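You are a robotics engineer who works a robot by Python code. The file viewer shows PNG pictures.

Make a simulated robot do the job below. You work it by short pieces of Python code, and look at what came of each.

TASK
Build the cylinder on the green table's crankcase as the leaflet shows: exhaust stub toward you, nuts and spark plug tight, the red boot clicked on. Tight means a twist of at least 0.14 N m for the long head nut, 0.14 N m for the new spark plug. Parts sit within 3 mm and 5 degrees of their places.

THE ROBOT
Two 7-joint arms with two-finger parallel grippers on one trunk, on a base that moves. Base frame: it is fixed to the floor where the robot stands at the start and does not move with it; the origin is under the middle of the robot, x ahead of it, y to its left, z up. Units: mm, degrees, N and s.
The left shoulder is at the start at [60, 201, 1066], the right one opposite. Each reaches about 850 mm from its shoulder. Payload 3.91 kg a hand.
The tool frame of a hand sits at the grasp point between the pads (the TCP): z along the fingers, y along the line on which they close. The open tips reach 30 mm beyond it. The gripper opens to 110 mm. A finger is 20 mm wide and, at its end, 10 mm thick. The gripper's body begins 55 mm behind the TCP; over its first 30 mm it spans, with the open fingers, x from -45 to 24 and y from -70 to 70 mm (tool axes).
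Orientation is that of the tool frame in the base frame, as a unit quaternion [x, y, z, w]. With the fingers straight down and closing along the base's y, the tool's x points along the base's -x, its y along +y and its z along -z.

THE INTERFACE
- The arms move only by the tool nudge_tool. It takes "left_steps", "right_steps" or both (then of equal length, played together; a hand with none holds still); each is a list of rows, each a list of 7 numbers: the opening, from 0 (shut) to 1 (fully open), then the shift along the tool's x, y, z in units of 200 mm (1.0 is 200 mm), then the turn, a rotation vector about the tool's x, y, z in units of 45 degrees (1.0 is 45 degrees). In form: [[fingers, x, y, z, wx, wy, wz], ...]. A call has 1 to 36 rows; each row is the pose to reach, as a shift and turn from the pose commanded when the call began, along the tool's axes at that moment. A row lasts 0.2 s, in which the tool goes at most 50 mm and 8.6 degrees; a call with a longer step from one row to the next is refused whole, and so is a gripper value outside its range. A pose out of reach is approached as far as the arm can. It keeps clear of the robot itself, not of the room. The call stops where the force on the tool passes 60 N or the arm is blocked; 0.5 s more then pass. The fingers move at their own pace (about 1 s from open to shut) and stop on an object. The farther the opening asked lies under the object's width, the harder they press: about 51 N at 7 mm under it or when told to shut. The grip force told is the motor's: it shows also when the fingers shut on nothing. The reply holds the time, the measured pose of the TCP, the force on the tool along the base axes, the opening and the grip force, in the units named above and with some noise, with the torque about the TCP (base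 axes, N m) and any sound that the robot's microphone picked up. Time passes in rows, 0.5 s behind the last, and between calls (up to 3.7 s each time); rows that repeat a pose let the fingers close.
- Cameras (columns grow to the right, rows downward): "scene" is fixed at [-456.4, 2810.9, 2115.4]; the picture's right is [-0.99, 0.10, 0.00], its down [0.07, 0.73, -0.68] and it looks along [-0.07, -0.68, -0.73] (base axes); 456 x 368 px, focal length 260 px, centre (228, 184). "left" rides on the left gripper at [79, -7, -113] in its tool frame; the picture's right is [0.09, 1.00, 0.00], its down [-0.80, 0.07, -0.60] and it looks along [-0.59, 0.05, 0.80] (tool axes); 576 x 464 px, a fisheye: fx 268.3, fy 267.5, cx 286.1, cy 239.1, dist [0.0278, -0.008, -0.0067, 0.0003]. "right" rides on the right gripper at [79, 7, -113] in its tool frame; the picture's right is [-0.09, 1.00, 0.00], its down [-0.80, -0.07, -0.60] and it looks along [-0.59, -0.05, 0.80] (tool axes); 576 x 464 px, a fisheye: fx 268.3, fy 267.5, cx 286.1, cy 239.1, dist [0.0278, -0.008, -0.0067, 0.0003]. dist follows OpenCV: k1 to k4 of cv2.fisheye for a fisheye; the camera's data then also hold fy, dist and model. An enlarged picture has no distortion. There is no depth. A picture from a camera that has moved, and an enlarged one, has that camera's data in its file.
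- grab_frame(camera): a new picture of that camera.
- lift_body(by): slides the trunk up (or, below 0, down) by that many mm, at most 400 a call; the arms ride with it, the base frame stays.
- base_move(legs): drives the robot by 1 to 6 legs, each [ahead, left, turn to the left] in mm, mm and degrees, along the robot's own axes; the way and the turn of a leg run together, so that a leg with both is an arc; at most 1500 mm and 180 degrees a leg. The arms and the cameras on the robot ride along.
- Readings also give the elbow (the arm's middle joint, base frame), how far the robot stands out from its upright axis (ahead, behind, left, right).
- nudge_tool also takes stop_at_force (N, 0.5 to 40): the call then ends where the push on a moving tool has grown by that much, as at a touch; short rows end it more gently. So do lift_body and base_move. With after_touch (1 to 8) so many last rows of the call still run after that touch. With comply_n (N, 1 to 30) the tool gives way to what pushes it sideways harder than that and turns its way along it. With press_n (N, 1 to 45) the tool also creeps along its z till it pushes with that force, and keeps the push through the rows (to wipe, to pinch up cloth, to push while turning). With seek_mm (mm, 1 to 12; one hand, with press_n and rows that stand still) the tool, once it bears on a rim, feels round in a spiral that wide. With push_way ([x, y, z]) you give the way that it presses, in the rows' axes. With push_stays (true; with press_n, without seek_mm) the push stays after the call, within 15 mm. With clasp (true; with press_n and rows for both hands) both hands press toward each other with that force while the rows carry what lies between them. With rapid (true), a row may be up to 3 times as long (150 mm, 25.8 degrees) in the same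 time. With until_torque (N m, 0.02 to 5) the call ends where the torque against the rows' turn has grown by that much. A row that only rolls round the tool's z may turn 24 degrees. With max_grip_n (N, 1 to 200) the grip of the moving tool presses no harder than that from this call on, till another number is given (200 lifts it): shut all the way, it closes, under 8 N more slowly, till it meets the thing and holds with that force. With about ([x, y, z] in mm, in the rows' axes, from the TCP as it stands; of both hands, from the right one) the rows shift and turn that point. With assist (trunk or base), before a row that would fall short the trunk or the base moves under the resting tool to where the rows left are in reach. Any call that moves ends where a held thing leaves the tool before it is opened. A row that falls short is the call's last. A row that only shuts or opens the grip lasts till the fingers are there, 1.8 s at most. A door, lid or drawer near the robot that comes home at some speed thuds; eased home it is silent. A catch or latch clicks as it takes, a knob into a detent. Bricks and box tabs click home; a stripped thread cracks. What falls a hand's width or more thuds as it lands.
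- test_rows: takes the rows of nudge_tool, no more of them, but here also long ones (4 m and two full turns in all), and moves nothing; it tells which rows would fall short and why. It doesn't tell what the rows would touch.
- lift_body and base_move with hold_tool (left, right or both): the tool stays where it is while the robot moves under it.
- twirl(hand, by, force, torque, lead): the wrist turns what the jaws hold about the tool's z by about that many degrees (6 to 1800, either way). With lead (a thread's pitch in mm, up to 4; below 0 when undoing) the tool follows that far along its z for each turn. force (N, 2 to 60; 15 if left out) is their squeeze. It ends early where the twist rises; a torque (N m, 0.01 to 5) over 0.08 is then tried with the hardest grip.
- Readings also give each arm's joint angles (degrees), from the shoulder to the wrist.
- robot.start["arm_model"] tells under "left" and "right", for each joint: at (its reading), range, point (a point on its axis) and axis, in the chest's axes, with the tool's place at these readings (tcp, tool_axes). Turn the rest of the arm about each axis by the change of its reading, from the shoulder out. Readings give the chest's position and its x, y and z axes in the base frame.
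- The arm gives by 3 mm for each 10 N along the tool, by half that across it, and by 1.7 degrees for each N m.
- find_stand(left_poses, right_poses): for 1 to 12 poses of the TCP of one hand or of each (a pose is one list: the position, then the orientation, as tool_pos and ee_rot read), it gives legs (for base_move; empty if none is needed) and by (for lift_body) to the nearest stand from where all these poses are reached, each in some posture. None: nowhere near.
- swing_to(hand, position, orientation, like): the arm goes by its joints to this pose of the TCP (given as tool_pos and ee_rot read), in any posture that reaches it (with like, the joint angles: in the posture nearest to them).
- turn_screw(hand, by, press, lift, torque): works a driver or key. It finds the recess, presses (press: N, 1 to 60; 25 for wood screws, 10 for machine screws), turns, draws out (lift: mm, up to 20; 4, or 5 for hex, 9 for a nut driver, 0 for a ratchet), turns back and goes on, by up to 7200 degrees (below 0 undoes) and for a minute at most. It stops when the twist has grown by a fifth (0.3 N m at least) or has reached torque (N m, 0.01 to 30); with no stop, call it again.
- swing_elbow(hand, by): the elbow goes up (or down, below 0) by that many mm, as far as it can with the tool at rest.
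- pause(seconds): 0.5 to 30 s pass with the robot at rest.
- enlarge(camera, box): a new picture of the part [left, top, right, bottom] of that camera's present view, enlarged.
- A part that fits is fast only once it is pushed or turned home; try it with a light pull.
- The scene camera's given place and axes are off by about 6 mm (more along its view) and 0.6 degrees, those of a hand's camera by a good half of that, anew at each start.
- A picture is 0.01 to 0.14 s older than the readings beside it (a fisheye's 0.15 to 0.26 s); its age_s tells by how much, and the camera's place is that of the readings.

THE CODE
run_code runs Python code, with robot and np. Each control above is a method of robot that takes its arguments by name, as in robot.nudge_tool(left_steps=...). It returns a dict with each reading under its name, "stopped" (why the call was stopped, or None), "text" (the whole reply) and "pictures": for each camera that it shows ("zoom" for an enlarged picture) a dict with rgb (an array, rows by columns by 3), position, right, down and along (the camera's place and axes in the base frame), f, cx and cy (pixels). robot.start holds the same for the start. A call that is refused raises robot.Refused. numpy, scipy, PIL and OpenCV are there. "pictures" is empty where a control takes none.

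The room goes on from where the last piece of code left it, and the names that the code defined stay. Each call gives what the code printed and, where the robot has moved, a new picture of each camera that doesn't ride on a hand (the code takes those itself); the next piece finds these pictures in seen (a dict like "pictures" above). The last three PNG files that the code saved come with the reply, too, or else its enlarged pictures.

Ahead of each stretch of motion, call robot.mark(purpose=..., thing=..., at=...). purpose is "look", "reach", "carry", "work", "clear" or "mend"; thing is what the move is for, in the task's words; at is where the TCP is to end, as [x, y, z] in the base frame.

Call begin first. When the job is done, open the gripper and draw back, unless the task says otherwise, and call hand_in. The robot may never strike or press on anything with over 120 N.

Request:
begin()

```text
The code runs in /workdir/runs/start0.
time_s: 0.0
left_tool_pos: [407.1, 180.9, 1208.0]
left_ee_rot: [0.0, 1.0, 0.0, -0.001]
left_force: [-0.4, -0.4, 0.4]
left_moment: [0.02, 0.02, 0.0]
left_grip_width: 110.2
left_finger_force: 0.0
left_joint angles: [-22.7, 10.3, -1.1, 82.1, -18.5, 95.0, 21.2]
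left_elbow: [116.5, 295.2, 1387.0]
right_tool_pos: [410.4, -177.2, 1182.3]
right_ee_rot: [0.001, 1.0, 0.0, -0.001]
right_force: [-0.2, 0.5, -0.1]
right_moment: [0.0, 0.01, -0.04]
right_grip_width: 110.0
right_finger_force: 0.1
right_joint angles: [-9.3, 10.8, 13.9, 86.6, -21.0, 91.0, 24.4]
right_elbow: [121.3, -303.9, 1381.6]
trunk travel left (down, up): [-510.0, 80.0]
robot x, y, heading: [-0.4, 3.1, -0.3]
stands out: [458.0, 287.0, 366.0, 380.0]
chest position: [2.8, 0.2, 1066.0]
chest axes: [[1.0, 0.0, -0.0014], [0.0, 1.0, 0.0], [0.0014, 0.0, 1.0]]
at 0 s; pictures: scene
```

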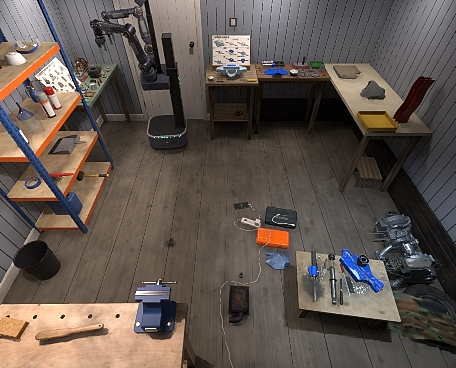

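```python
from PIL import Image
import numpy as np
print(robot.start.keys())
print(robot.start['arm_model'])
def save(p,name,scale=1):
    im=Image.fromarray(np.asarray(p['rgb']).astype(np.uint8))
    if scale!=1: im=im.resize((int(im.width*scale),int(im.height*scale)),Image.LANCZOS)
    im.save(name)
r=robot.enlarge(camera='scene',box=[20,30,140,130]); print(r['text']); save(r['pictures']['zoom'],'a.png')
l=robot.grab_frame(camera='left'); print(l['text']); save(l['pictures']['left'],'b.png',2)
rr=robot.grab_frame(camera='right'); save(rr['pictures']['right'],'c.png',2)
print({k:v for k,v in l['pictures']['left'].items() if k!='rgb'})
```

```text
dict_keys(['stopped', 'text', 'time_s', 'left_tool_pos', 'left_ee_rot', 'left_force', 'left_moment', 'left_grip_width', 'left_finger_force', 'left_joint angles', 'left_elbow', 'right_tool_pos', 'right_ee_rot', 'right_force', 'right_moment', 'right_grip_width', 'right_finger_force', 'right_joint angles', 'right_elbow', 'trunk travel left (down, up)', 'robot x, y, heading', 'stands out', 'chest position', 'chest axes', 'pictures', 'arm_model'])
{'left': {'at': [-22.73, 10.29, -1.11, 82.11, -18.47, 94.96, 21.21], 'range': [[-129.0, 129.0], [-84.0, 118.0], [-147.0, 147.0], [2.0, 152.0], [-164.0, 164.0], [-115.0, 115.0], [-172.0, 172.0]], 'point': [[58.7, 146.2, -150.9], [58.5, 201.4, 0.3], [75.0, 229.1, 96.4], [113.7, 293.5, 320.8], [206.4, 257.6, 329.6], [403.4, 181.1, 348.3], [403.6, 181.1, 278.3]], 'axis': [[-0.0013, 0.3429, 0.9394], [0.3869, 0.8664, -0.3157], [-0.1634, -0.2726, -0.9482], [0.3692, 0.8743, -0.315], [-0.9286, 0.3604, -0.0882], [0.3617, 0.9323, 0.0006], [-0.0019, 0.0001, 1.0]], 'slides': [False, False, False, False, False, False, False], 'tcp': [403.8, 181.1, 143.3], 'tool_axes': [[-1.0, 0.0, -0.0019], [0.0, 1.0,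 -0.0001], [0.0019, -0.0001, -1.0]]}, 'right': {'at': [-9.35, 10.84, 13.88, 86.59, -20.95, 91.01, 24.36], 'range': [[-129.0, 129.0], [-84.0, 118.0], [-147.0, 147.0], [2.0, 152.0], [-164.0, 164.0], [-115.0, 115.0], [-172.0, 172.0]], 'point': [[58.7, -146.2, -150.9], [58.5, -201.4, 0.3], [77.2, -232.6, 95.0], [120.7, -305.5, 315.8], [211.7, -264.4, 317.7], [405.1, -177.1, 321.9], [405.2, -177.1, 251.9]], 'axis': [[0.0013, 0.3429, -0.9394], [-0.1629, 0.9269, 0.3381], [0.1842, -0.3081, 0.9334], [-0.3907, 0.8484, 0.3572], [0.9112, 0.4114, 0.0196], [-0.4115, 0.9114, -0.0004], [0.002, 0.0005, -1.0]], 'slides': [False, False, False, False, False, False, False], 'tcp': [405.5, -177.1, 116.9], 'tool_axes': [[-1.0, 0.001, -0.002], [0.001, 1.0, 0.0004], [0.002, 0.0005, -1.0]]}}
3.68 times; it has an f, cx and cy of its own
taken
{'position': array([ 329.5,  175. , 1322.2]), 'right': array([-8.730e-02,  9.962e-01,  6.000e-04]), 'down': array([0.8021, 0.0699, 0.5932]), 'along': array([ 0.5909,  0.0523, -0.8051]), 'f': 268.3, 'cx': 286.1, 'cy': 239.1, 'fy': 267.5, 'dist': array([ 0.0278, -0.008 , -0.0067,  0.0003]), 'model': 'fisheye', 'age_s': 0.208}
at 0 s; pictures: a.png, b.png, c.png
```

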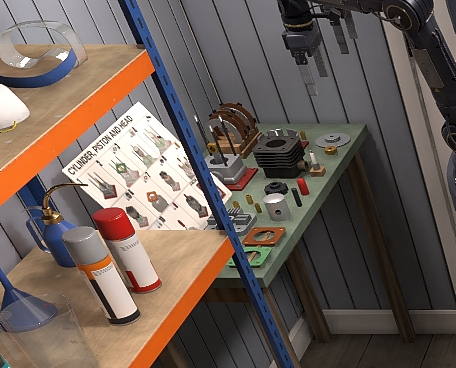

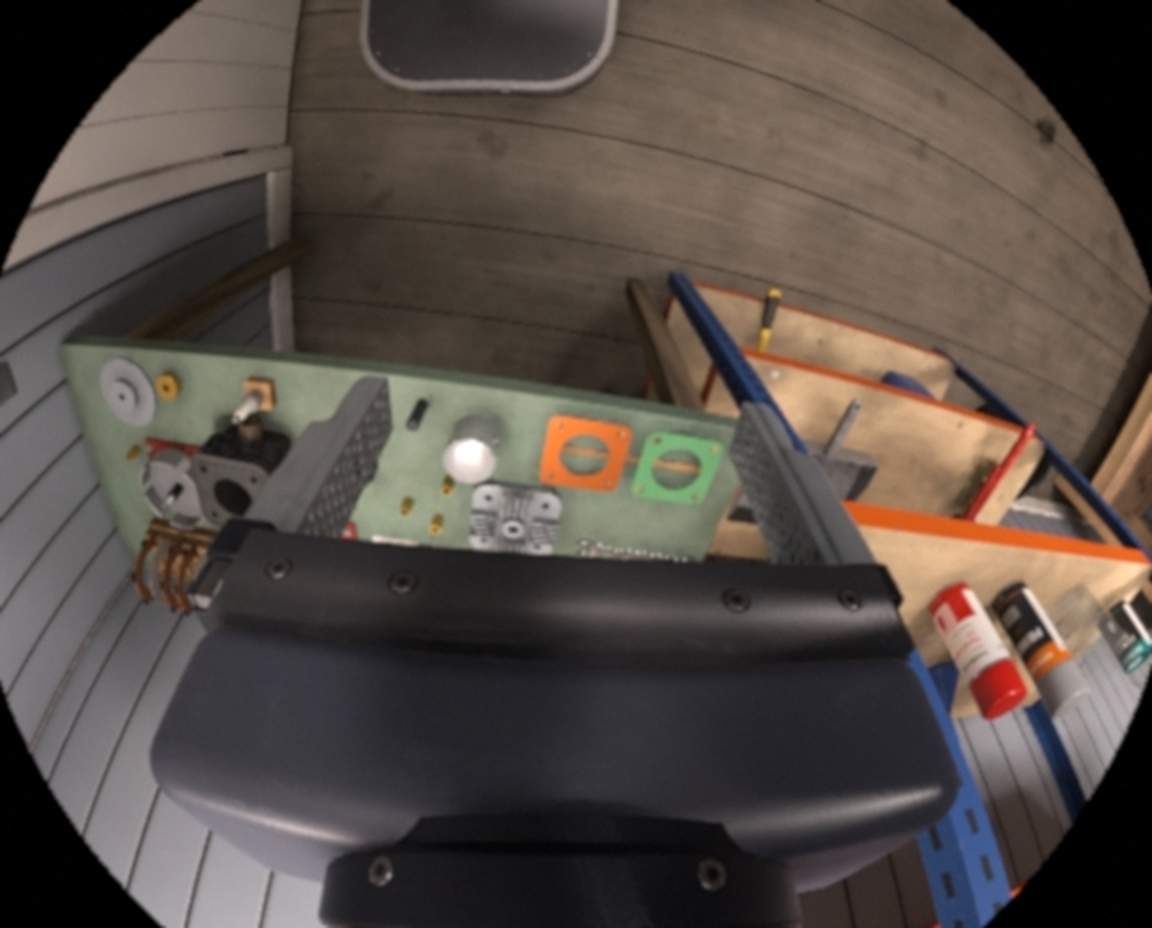

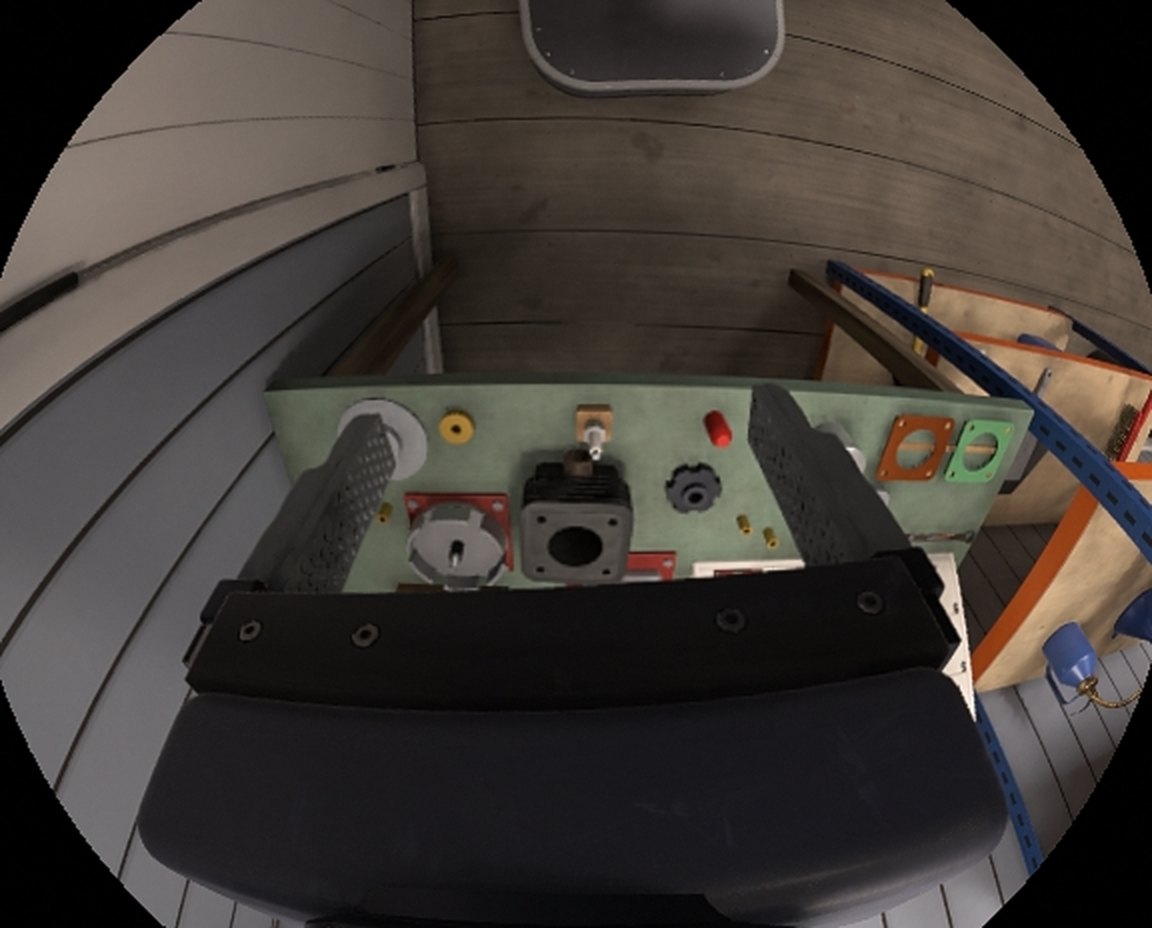

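```python
S0=robot.start['pictures']['scene']; L0=l['pictures']['left']; R0=rr['pictures']['right']
r=robot.enlarge(camera='scene',box=[34,54,84,94]); print(r['text']); save(r['pictures']['zoom'],'a.png',2.5)
r=robot.enlarge(camera='scene',box=[68,52,118,104]); print(r['text']); save(r['pictures']['zoom'],'b.png',2.5); SZ0=r['pictures']['zoom']
print({k:v for k,v in SZ0.items() if k!='rgb'})
```

```text
9.12 times; it has an f, cx and cy of its own
7.08 times; it has an f, cx and cy of its own
{'position': array([-456.4, 2810.9, 2115.4]), 'right': array([-0.9947,  0.1026,  0.    ]), 'down': array([ 0.0749,  0.726 , -0.6836]), 'along': array([-0.0702, -0.68  , -0.7299]), 'f': 1841.6, 'cx': 1183.4, 'cy': 934.2, 'age_s': 0.108}
at 0 s; pictures: a.png, b.png
```

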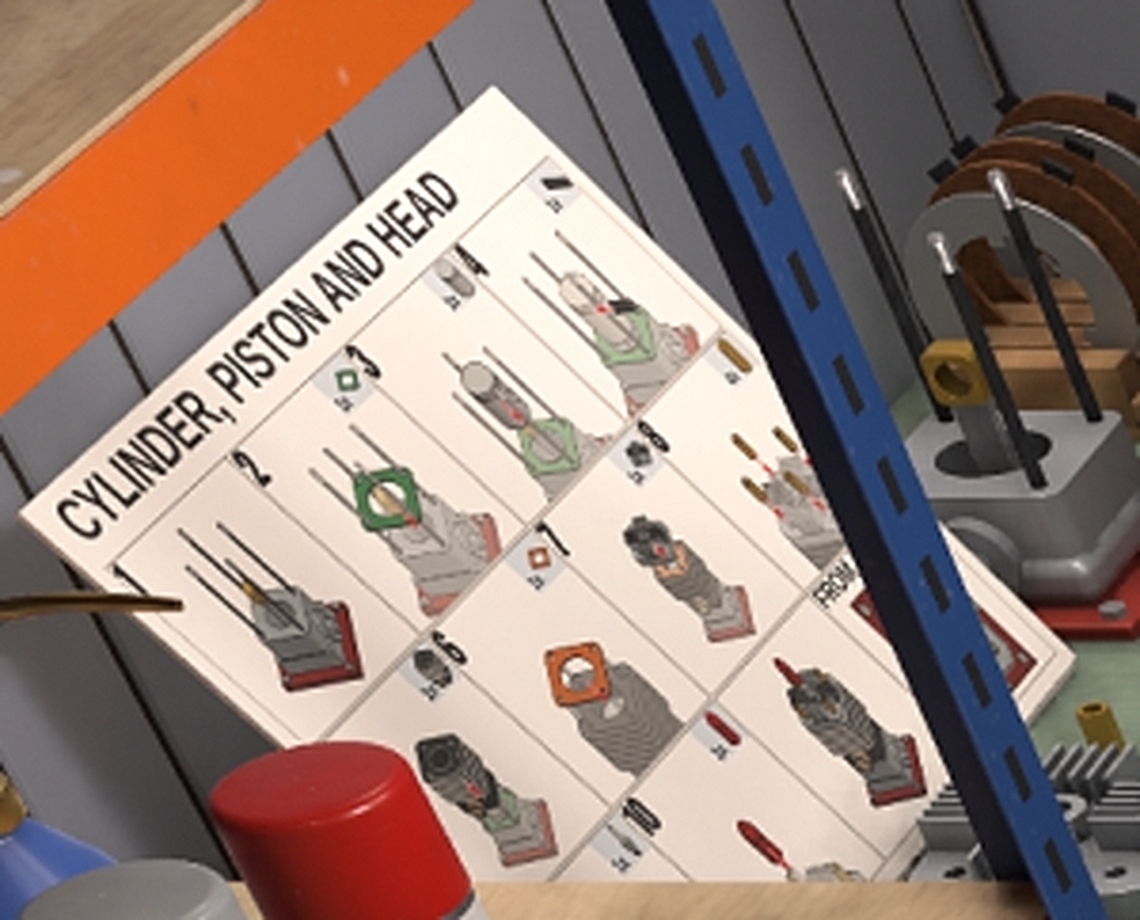

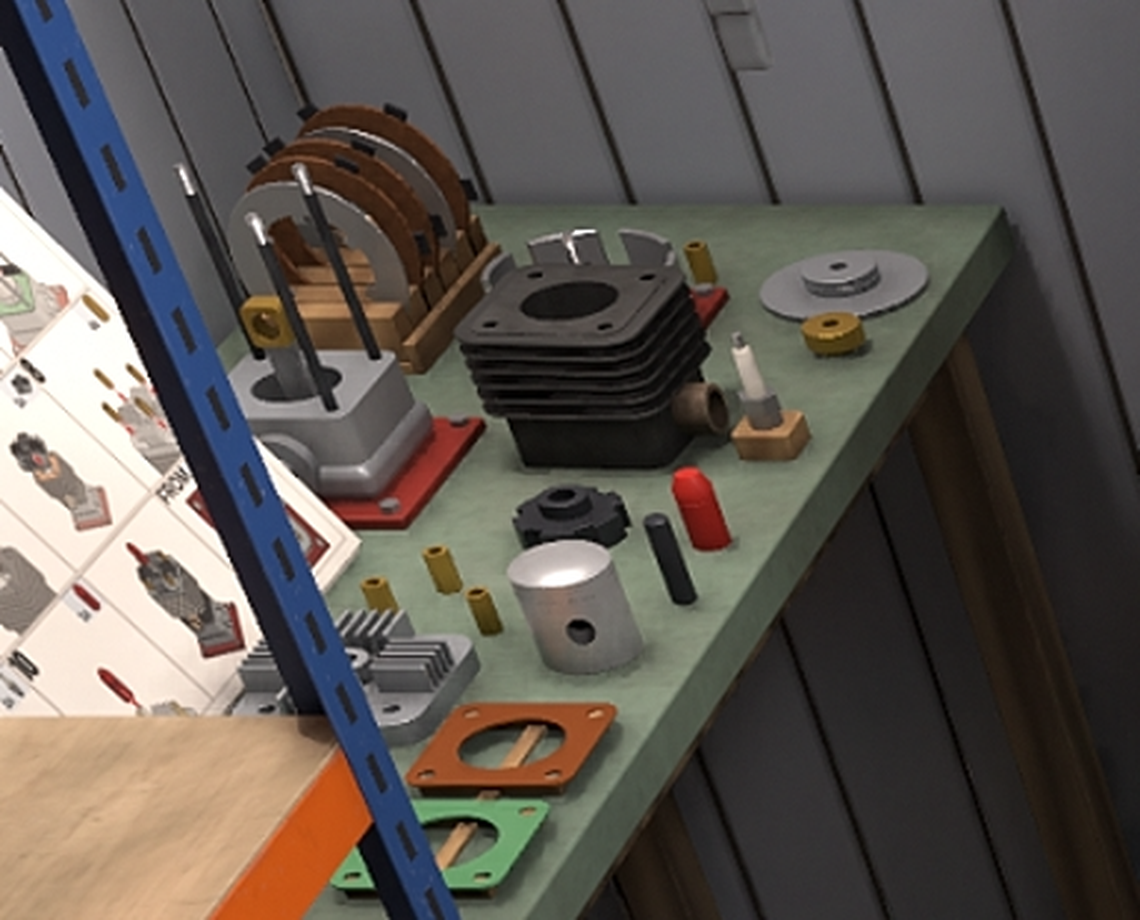

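```python
import cv2
from scipy.spatial.transform import Rotation as Rot
def ray(p,u,v):
    if p.get('model')=='fisheye':
        K=np.array([[p['f'],0,p['cx']],[0,p['fy'],p['cy']],[0,0,1]])
        xd=(u-p['cx'])/p['f']; yd=(v-p['cy'])/p['fy']; td=np.hypot(xd,yd); k=p['dist']; t=td
        for i in range(20):
            t=td/(1+k[0]*t**2+k[1]*t**4+k[2]*t**6+k[3]*t**8)
        c=np.array([xd/td*np.sin(t),yd/td*np.sin(t),np.cos(t)]) if td>1e-9 else np.array([0,0,1.])
    else:
        c=np.array([(u-p['cx'])/p['f'],(v-p['cy'])/p.get('fy',p['f']),1.])
    d=c[0]*np.array(p['right'])+c[1]*np.array(p['down'])+c[2]*np.array(p['along'])
    return np.array(p['position'],float),d/np.linalg.norm(d)
def proj(p,X):
    X=np.asarray(X,float); M=np.array([p['right'],p['down'],p['along']])
    c=(X-np.array(p['position']))@M.T
    if p.get('model')=='fisheye':
        rr=np.hypot(c[...,0],c[...,1]); t=np.arctan2(rr,c[...,2]); k=p['dist']
        td=t*(1+k[0]*t**2+k[1]*t**4+k[2]*t**6+k[3]*t**8)
        return np.stack([p['cx']+p['f']*td*c[...,0]/np.maximum(rr,1e-9),p['cy']+p['fy']*td*c[...,1]/np.maximum(rr,1e-9)],-1)
    return np.stack([p['cx']+p['f']*c[...,0]/c[...,2],p['cy']+p.get('fy',p['f'])*c[...,1]/c[...,2]],-1)
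def onz(p,u,v,z):
    o,d=ray(p,u,v); return o+d*(z-o[2])/d[2]
def tri(*obs):
    A=np.zeros((3,3));b=np.zeros(3);rs=[]
    for p,u,v in obs:
        o,d=ray(p,u,v); P=np.eye(3)-np.outer(d,d); A+=P; b+=P@o; rs.append((o,P))
    X=np.linalg.solve(A,b)
    return X.round(1),[round(float(np.linalg.norm(P@(X-o))),1) for o,P in rs]
np.set_printoptions(suppress=True,precision=2)
r=robot.enlarge(camera='right',box=[230,170,400,310]); print(r['text']); RZ1=r['pictures']['zoom']; save(RZ1,'a.png',2)
print({k:v for k,v in RZ1.items() if k!='rgb'})
r=robot.enlarge(camera='left',box=[190,170,380,320]); print(r['text']); LZ1=r['pictures']['zoom']; save(LZ1,'b.png',2)
print(tri((L0,65/2,345/2),(R0,266/2,393/2)))
print(tri((L0,167/2,386/2),(R0,456/2,428/2)))
print(tri((L0,437/2,527/2),(R0,772/2,543/2)))
print(tri((L0,621/2,434/2),(R0,947/2,425/2)))
```

```text
3.17 times; it has an f, cx and cy of its own
{'position': array([ 330. , -170.1, 1293.8]), 'right': array([0.09, 1.  , 0.  ]), 'down': array([ 0.8 , -0.07,  0.59]), 'along': array([ 0.59, -0.05, -0.8 ]), 'f': 850.4, 'cx': 184.2, 'cy': 284.5, 'age_s': 0.162}
2.83 times; it has an f, cx and cy of its own
(array([ 555.7, -561.2,  768.8]), [0.1, 0.1])
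(array([ 607.6, -319.1,  808.6]), [1.8, 1.8])
(array([796.1,  41.5, 821.1]), [4.9, 4.9])
(array([638.7, 256.5, 816.3]), [2.9, 2.9])
at 0 s; pictures: a.png, b.png
```

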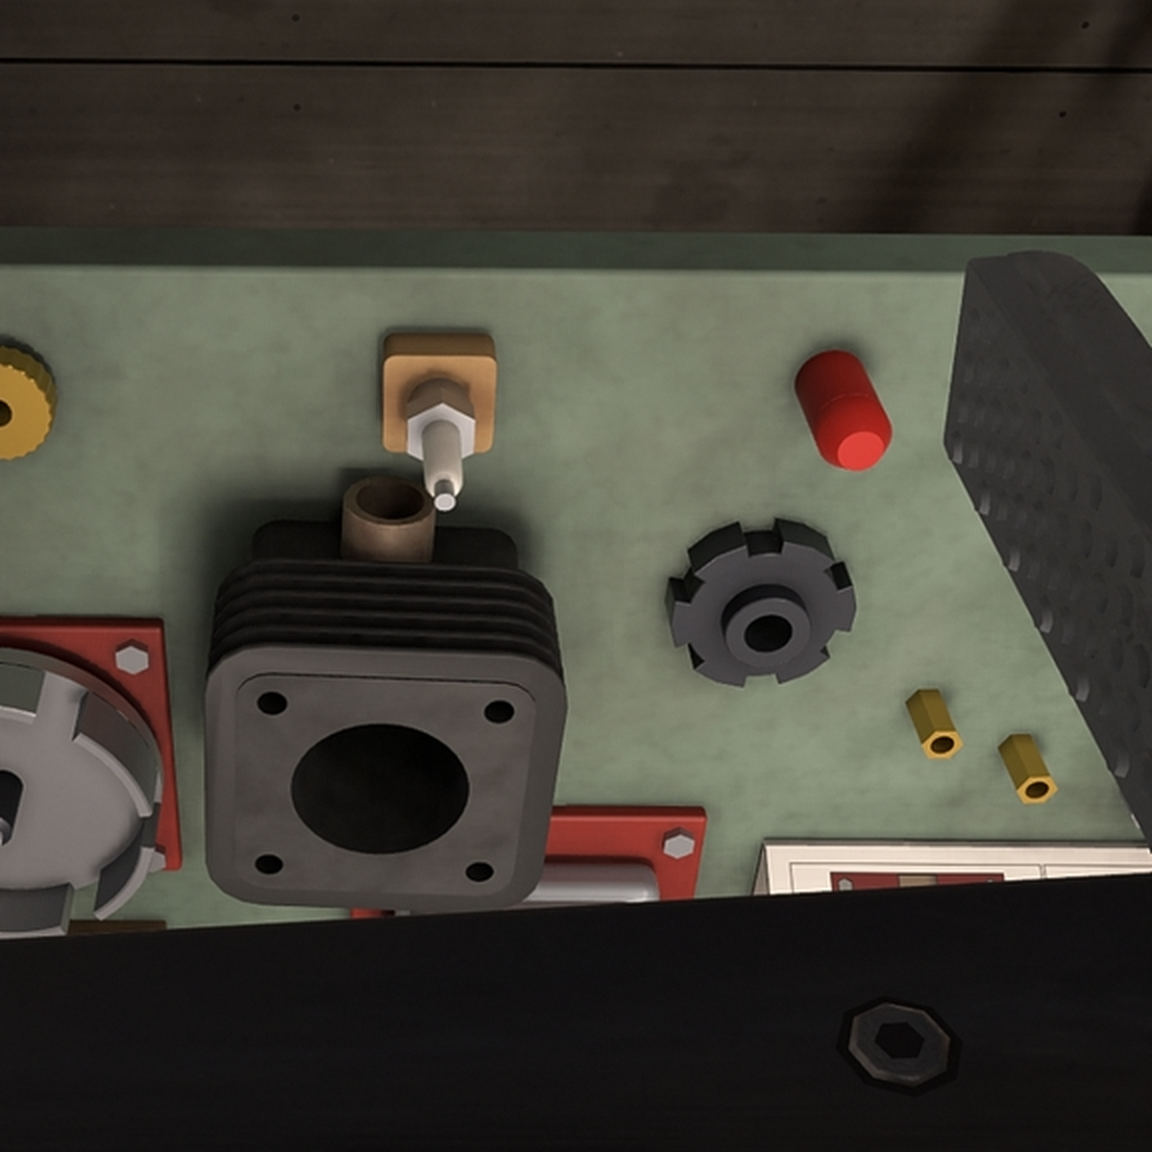

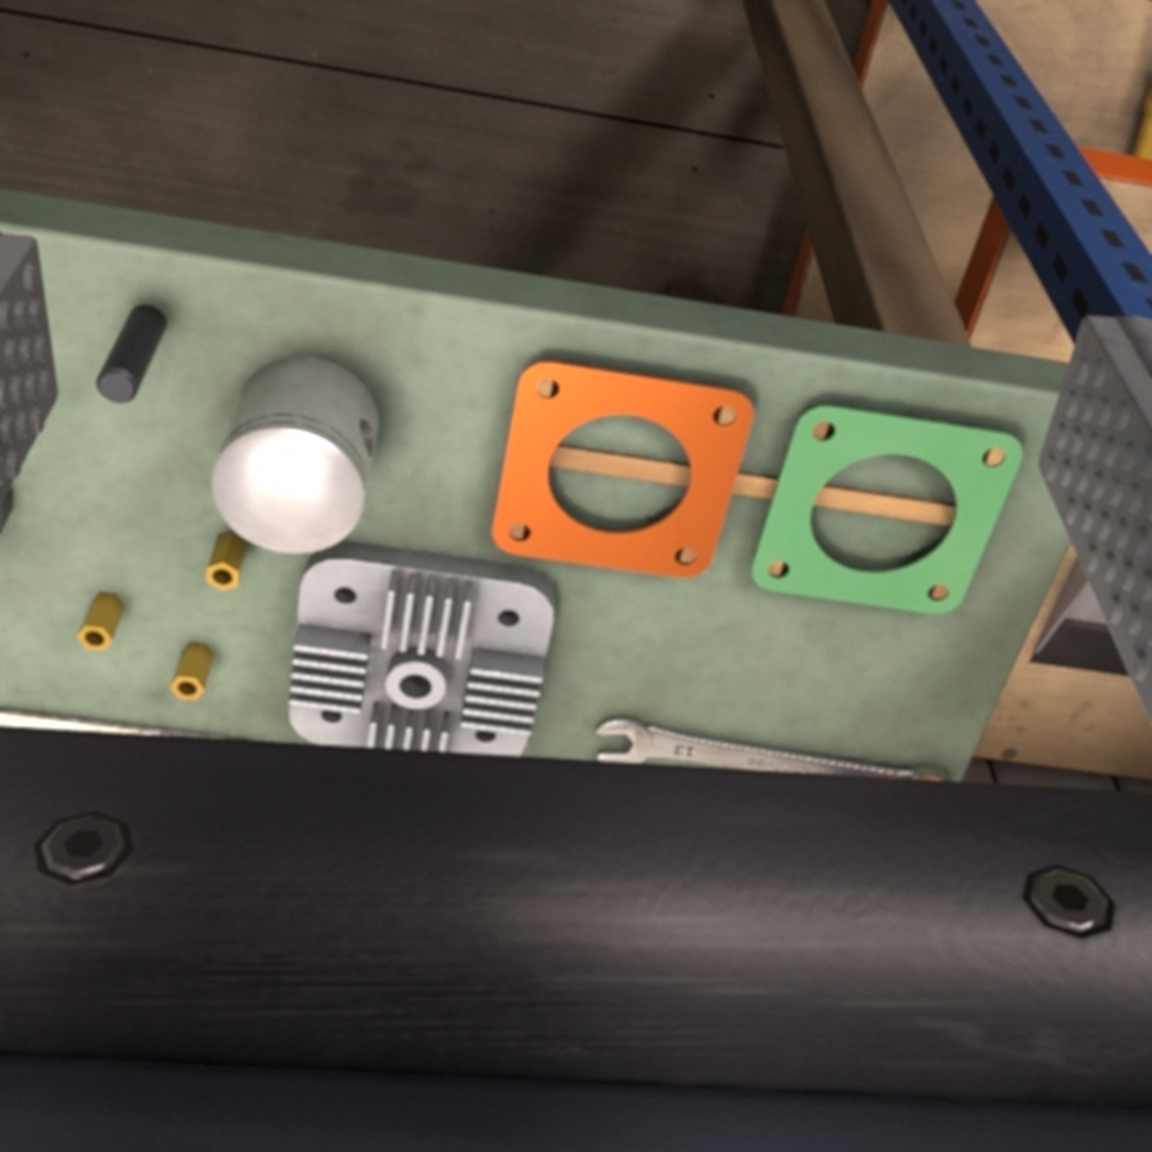

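```python
def zoom(cam,box,name=None,scale=2):
    r=robot.enlarge(camera=cam,box=[int(round(b)) for b in box]); p=r['pictures']['zoom']
    if name: save(p,name,scale)
    return p
RZ2=zoom('right',[400,180,520,300],'a.png')
RZ3=zoom('right',[160,190,270,300],'b.png')
LZ2=zoom('left',[40,170,180,310],'c.png')
for p in (RZ1,RZ2,RZ3,LZ1,LZ2): print({k:v for k,v in p.items() if k!='rgb'},p['rgb'].shape)
```

```text
{'position': array([ 330. , -170.1, 1293.8]), 'right': array([0.09, 1.  , 0.  ]), 'down': array([ 0.8 , -0.07,  0.59]), 'along': array([ 0.59, -0.05, -0.8 ]), 'f': 850.4, 'cx': 184.2, 'cy': 284.5, 'age_s': 0.162} (576, 576, 3)
{'position': array([ 330. , -170.1, 1293.8]), 'right': array([0.09, 1.  , 0.  ]), 'down': array([ 0.8 , -0.07,  0.59]), 'along': array([ 0.59, -0.05, -0.8 ]), 'f': 776.3, 'cx': -349.1, 'cy': 284.1, 'age_s': 0.162} (576, 576, 3)
{'position': array([ 330. , -170.1, 1293.8]), 'right': array([0.09, 1.  , 0.  ]), 'down': array([ 0.8 , -0.07,  0.59]), 'along': array([ 0.59, -0.05, -0.8 ]), 'f': 1270.7, 'cx': 652.5, 'cy': 256.5, 'age_s': 0.162} (576, 576, 3)
{'position': array([ 329.5,  175. , 1322.2]), 'right': array([-0.09,  1.  ,  0.  ]), 'down': array([0.8 , 0.07, 0.59]), 'along': array([ 0.59,  0.05, -0.81]), 'f': 758.7, 'cx': 291.4, 'cy': 268.9, 'age_s': 0.208} (576, 576, 3)
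{'position': array([ 329.5,  175. , 1322.2]), 'right': array([-0.09,  1.  ,  0.  ]), 'down': array([0.8 , 0.07, 0.59]), 'along': array([ 0.59,  0.05, -0.81]), 'f': 636.7, 'cx': 840.4, 'cy': 284.5, 'age_s': 0.208} (576, 576, 3)
at 0 s; pictures: a.png, b.png, c.png
```

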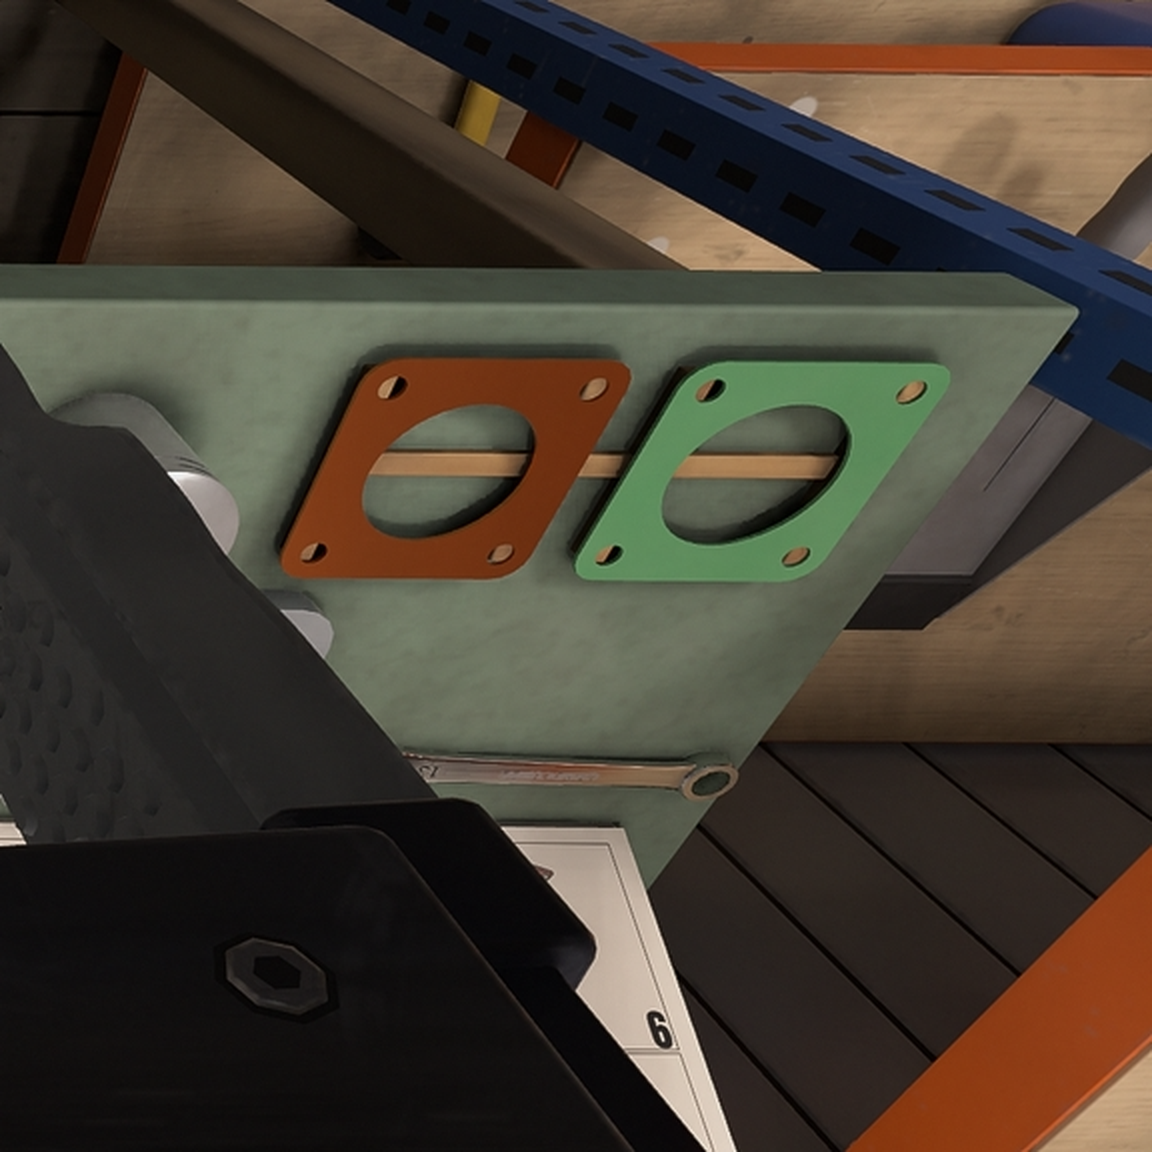

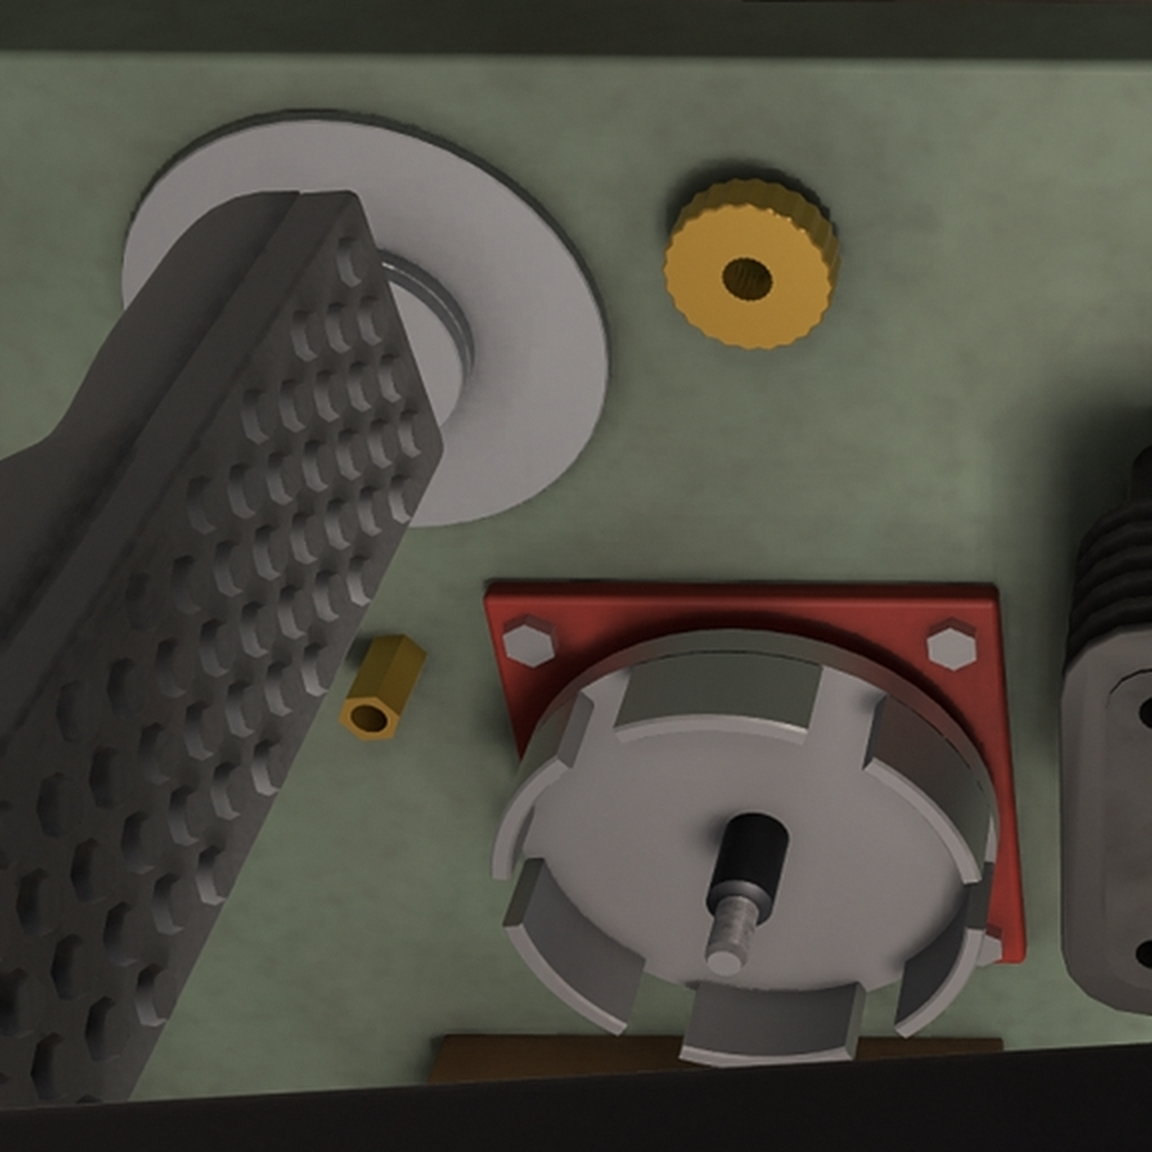

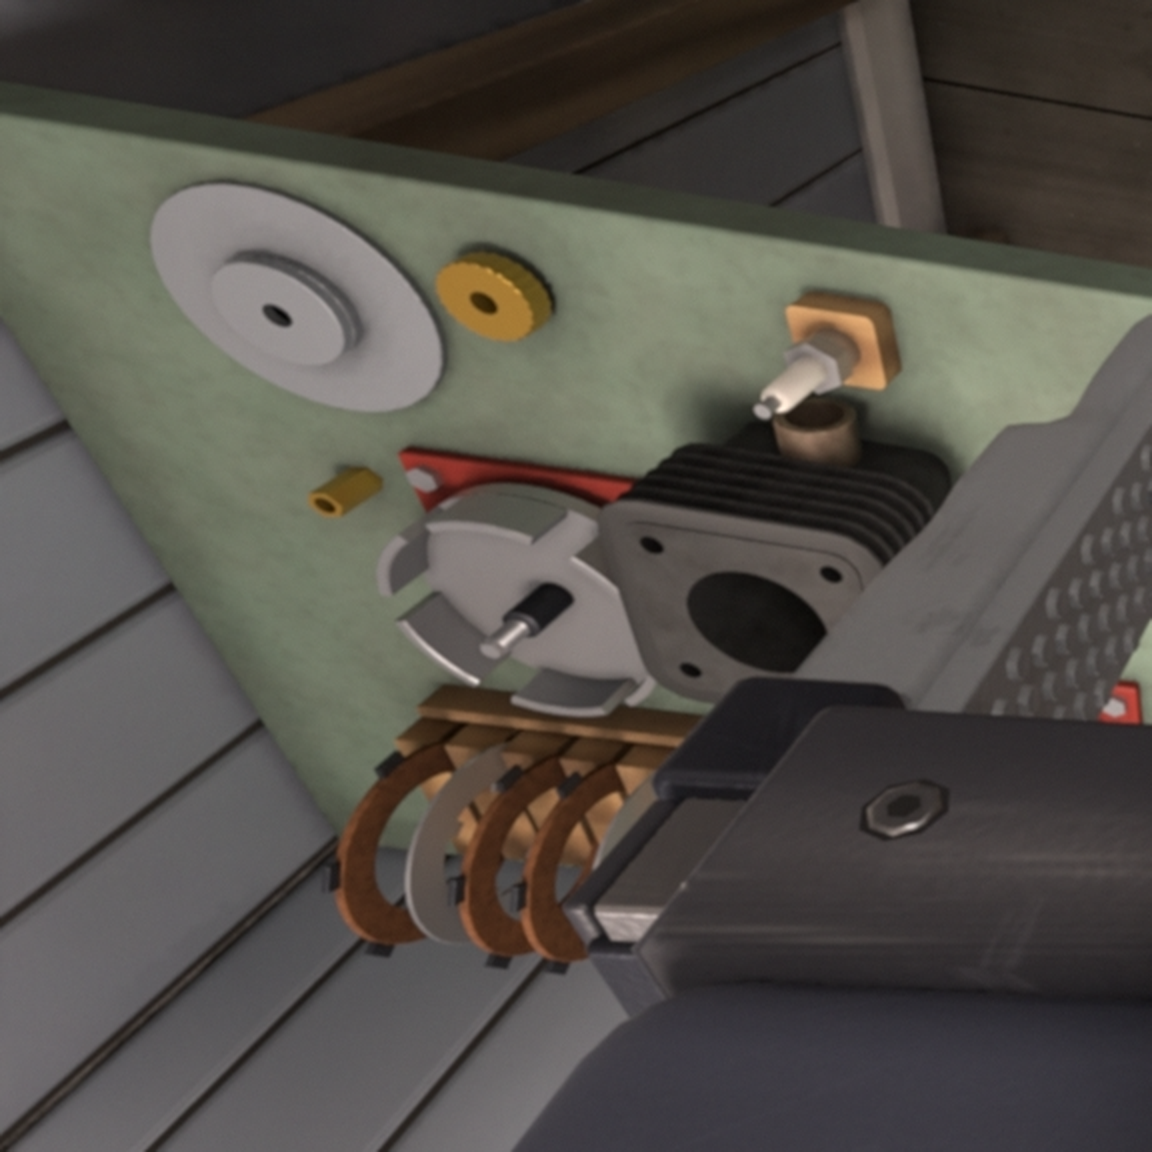

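```python
SZ1=zoom('scene',[70,58,95,83],'a.png',3)
SZ2=zoom('scene',[76,76,104,104],'b.png',3)
SZ3=zoom('scene',[48,58,72,82],'c.png',3)
for p in (SZ1,SZ2,SZ3): print({k:v for k,v in p.items() if k!='rgb'},p['rgb'].shape)
```

```text
{'position': array([-456.4, 2810.9, 2115.4]), 'right': array([-0.99,  0.1 ,  0.  ]), 'down': array([ 0.07,  0.73, -0.68]), 'along': array([-0.07, -0.68, -0.73]), 'f': 3830.6, 'cx': 2369.8, 'cy': 1854.7, 'age_s': 0.108} (368, 456, 3)
{'position': array([-456.4, 2810.9, 2115.4]), 'right': array([-0.99,  0.1 ,  0.  ]), 'down': array([ 0.07,  0.73, -0.68]), 'along': array([-0.07, -0.68, -0.73]), 'f': 3420.2, 'cx': 2041.7, 'cy': 1419.4, 'age_s': 0.108} (368, 456, 3)
{'position': array([-456.4, 2810.9, 2115.4]), 'right': array([-0.99,  0.1 ,  0.  ]), 'down': array([ 0.07,  0.73, -0.68]), 'along': array([-0.07, -0.68, -0.73]), 'f': 3990.2, 'cx': 2804.0, 'cy': 1932.0, 'age_s': 0.108} (368, 456, 3)
at 0 s; pictures: a.png, b.png, c.png
```

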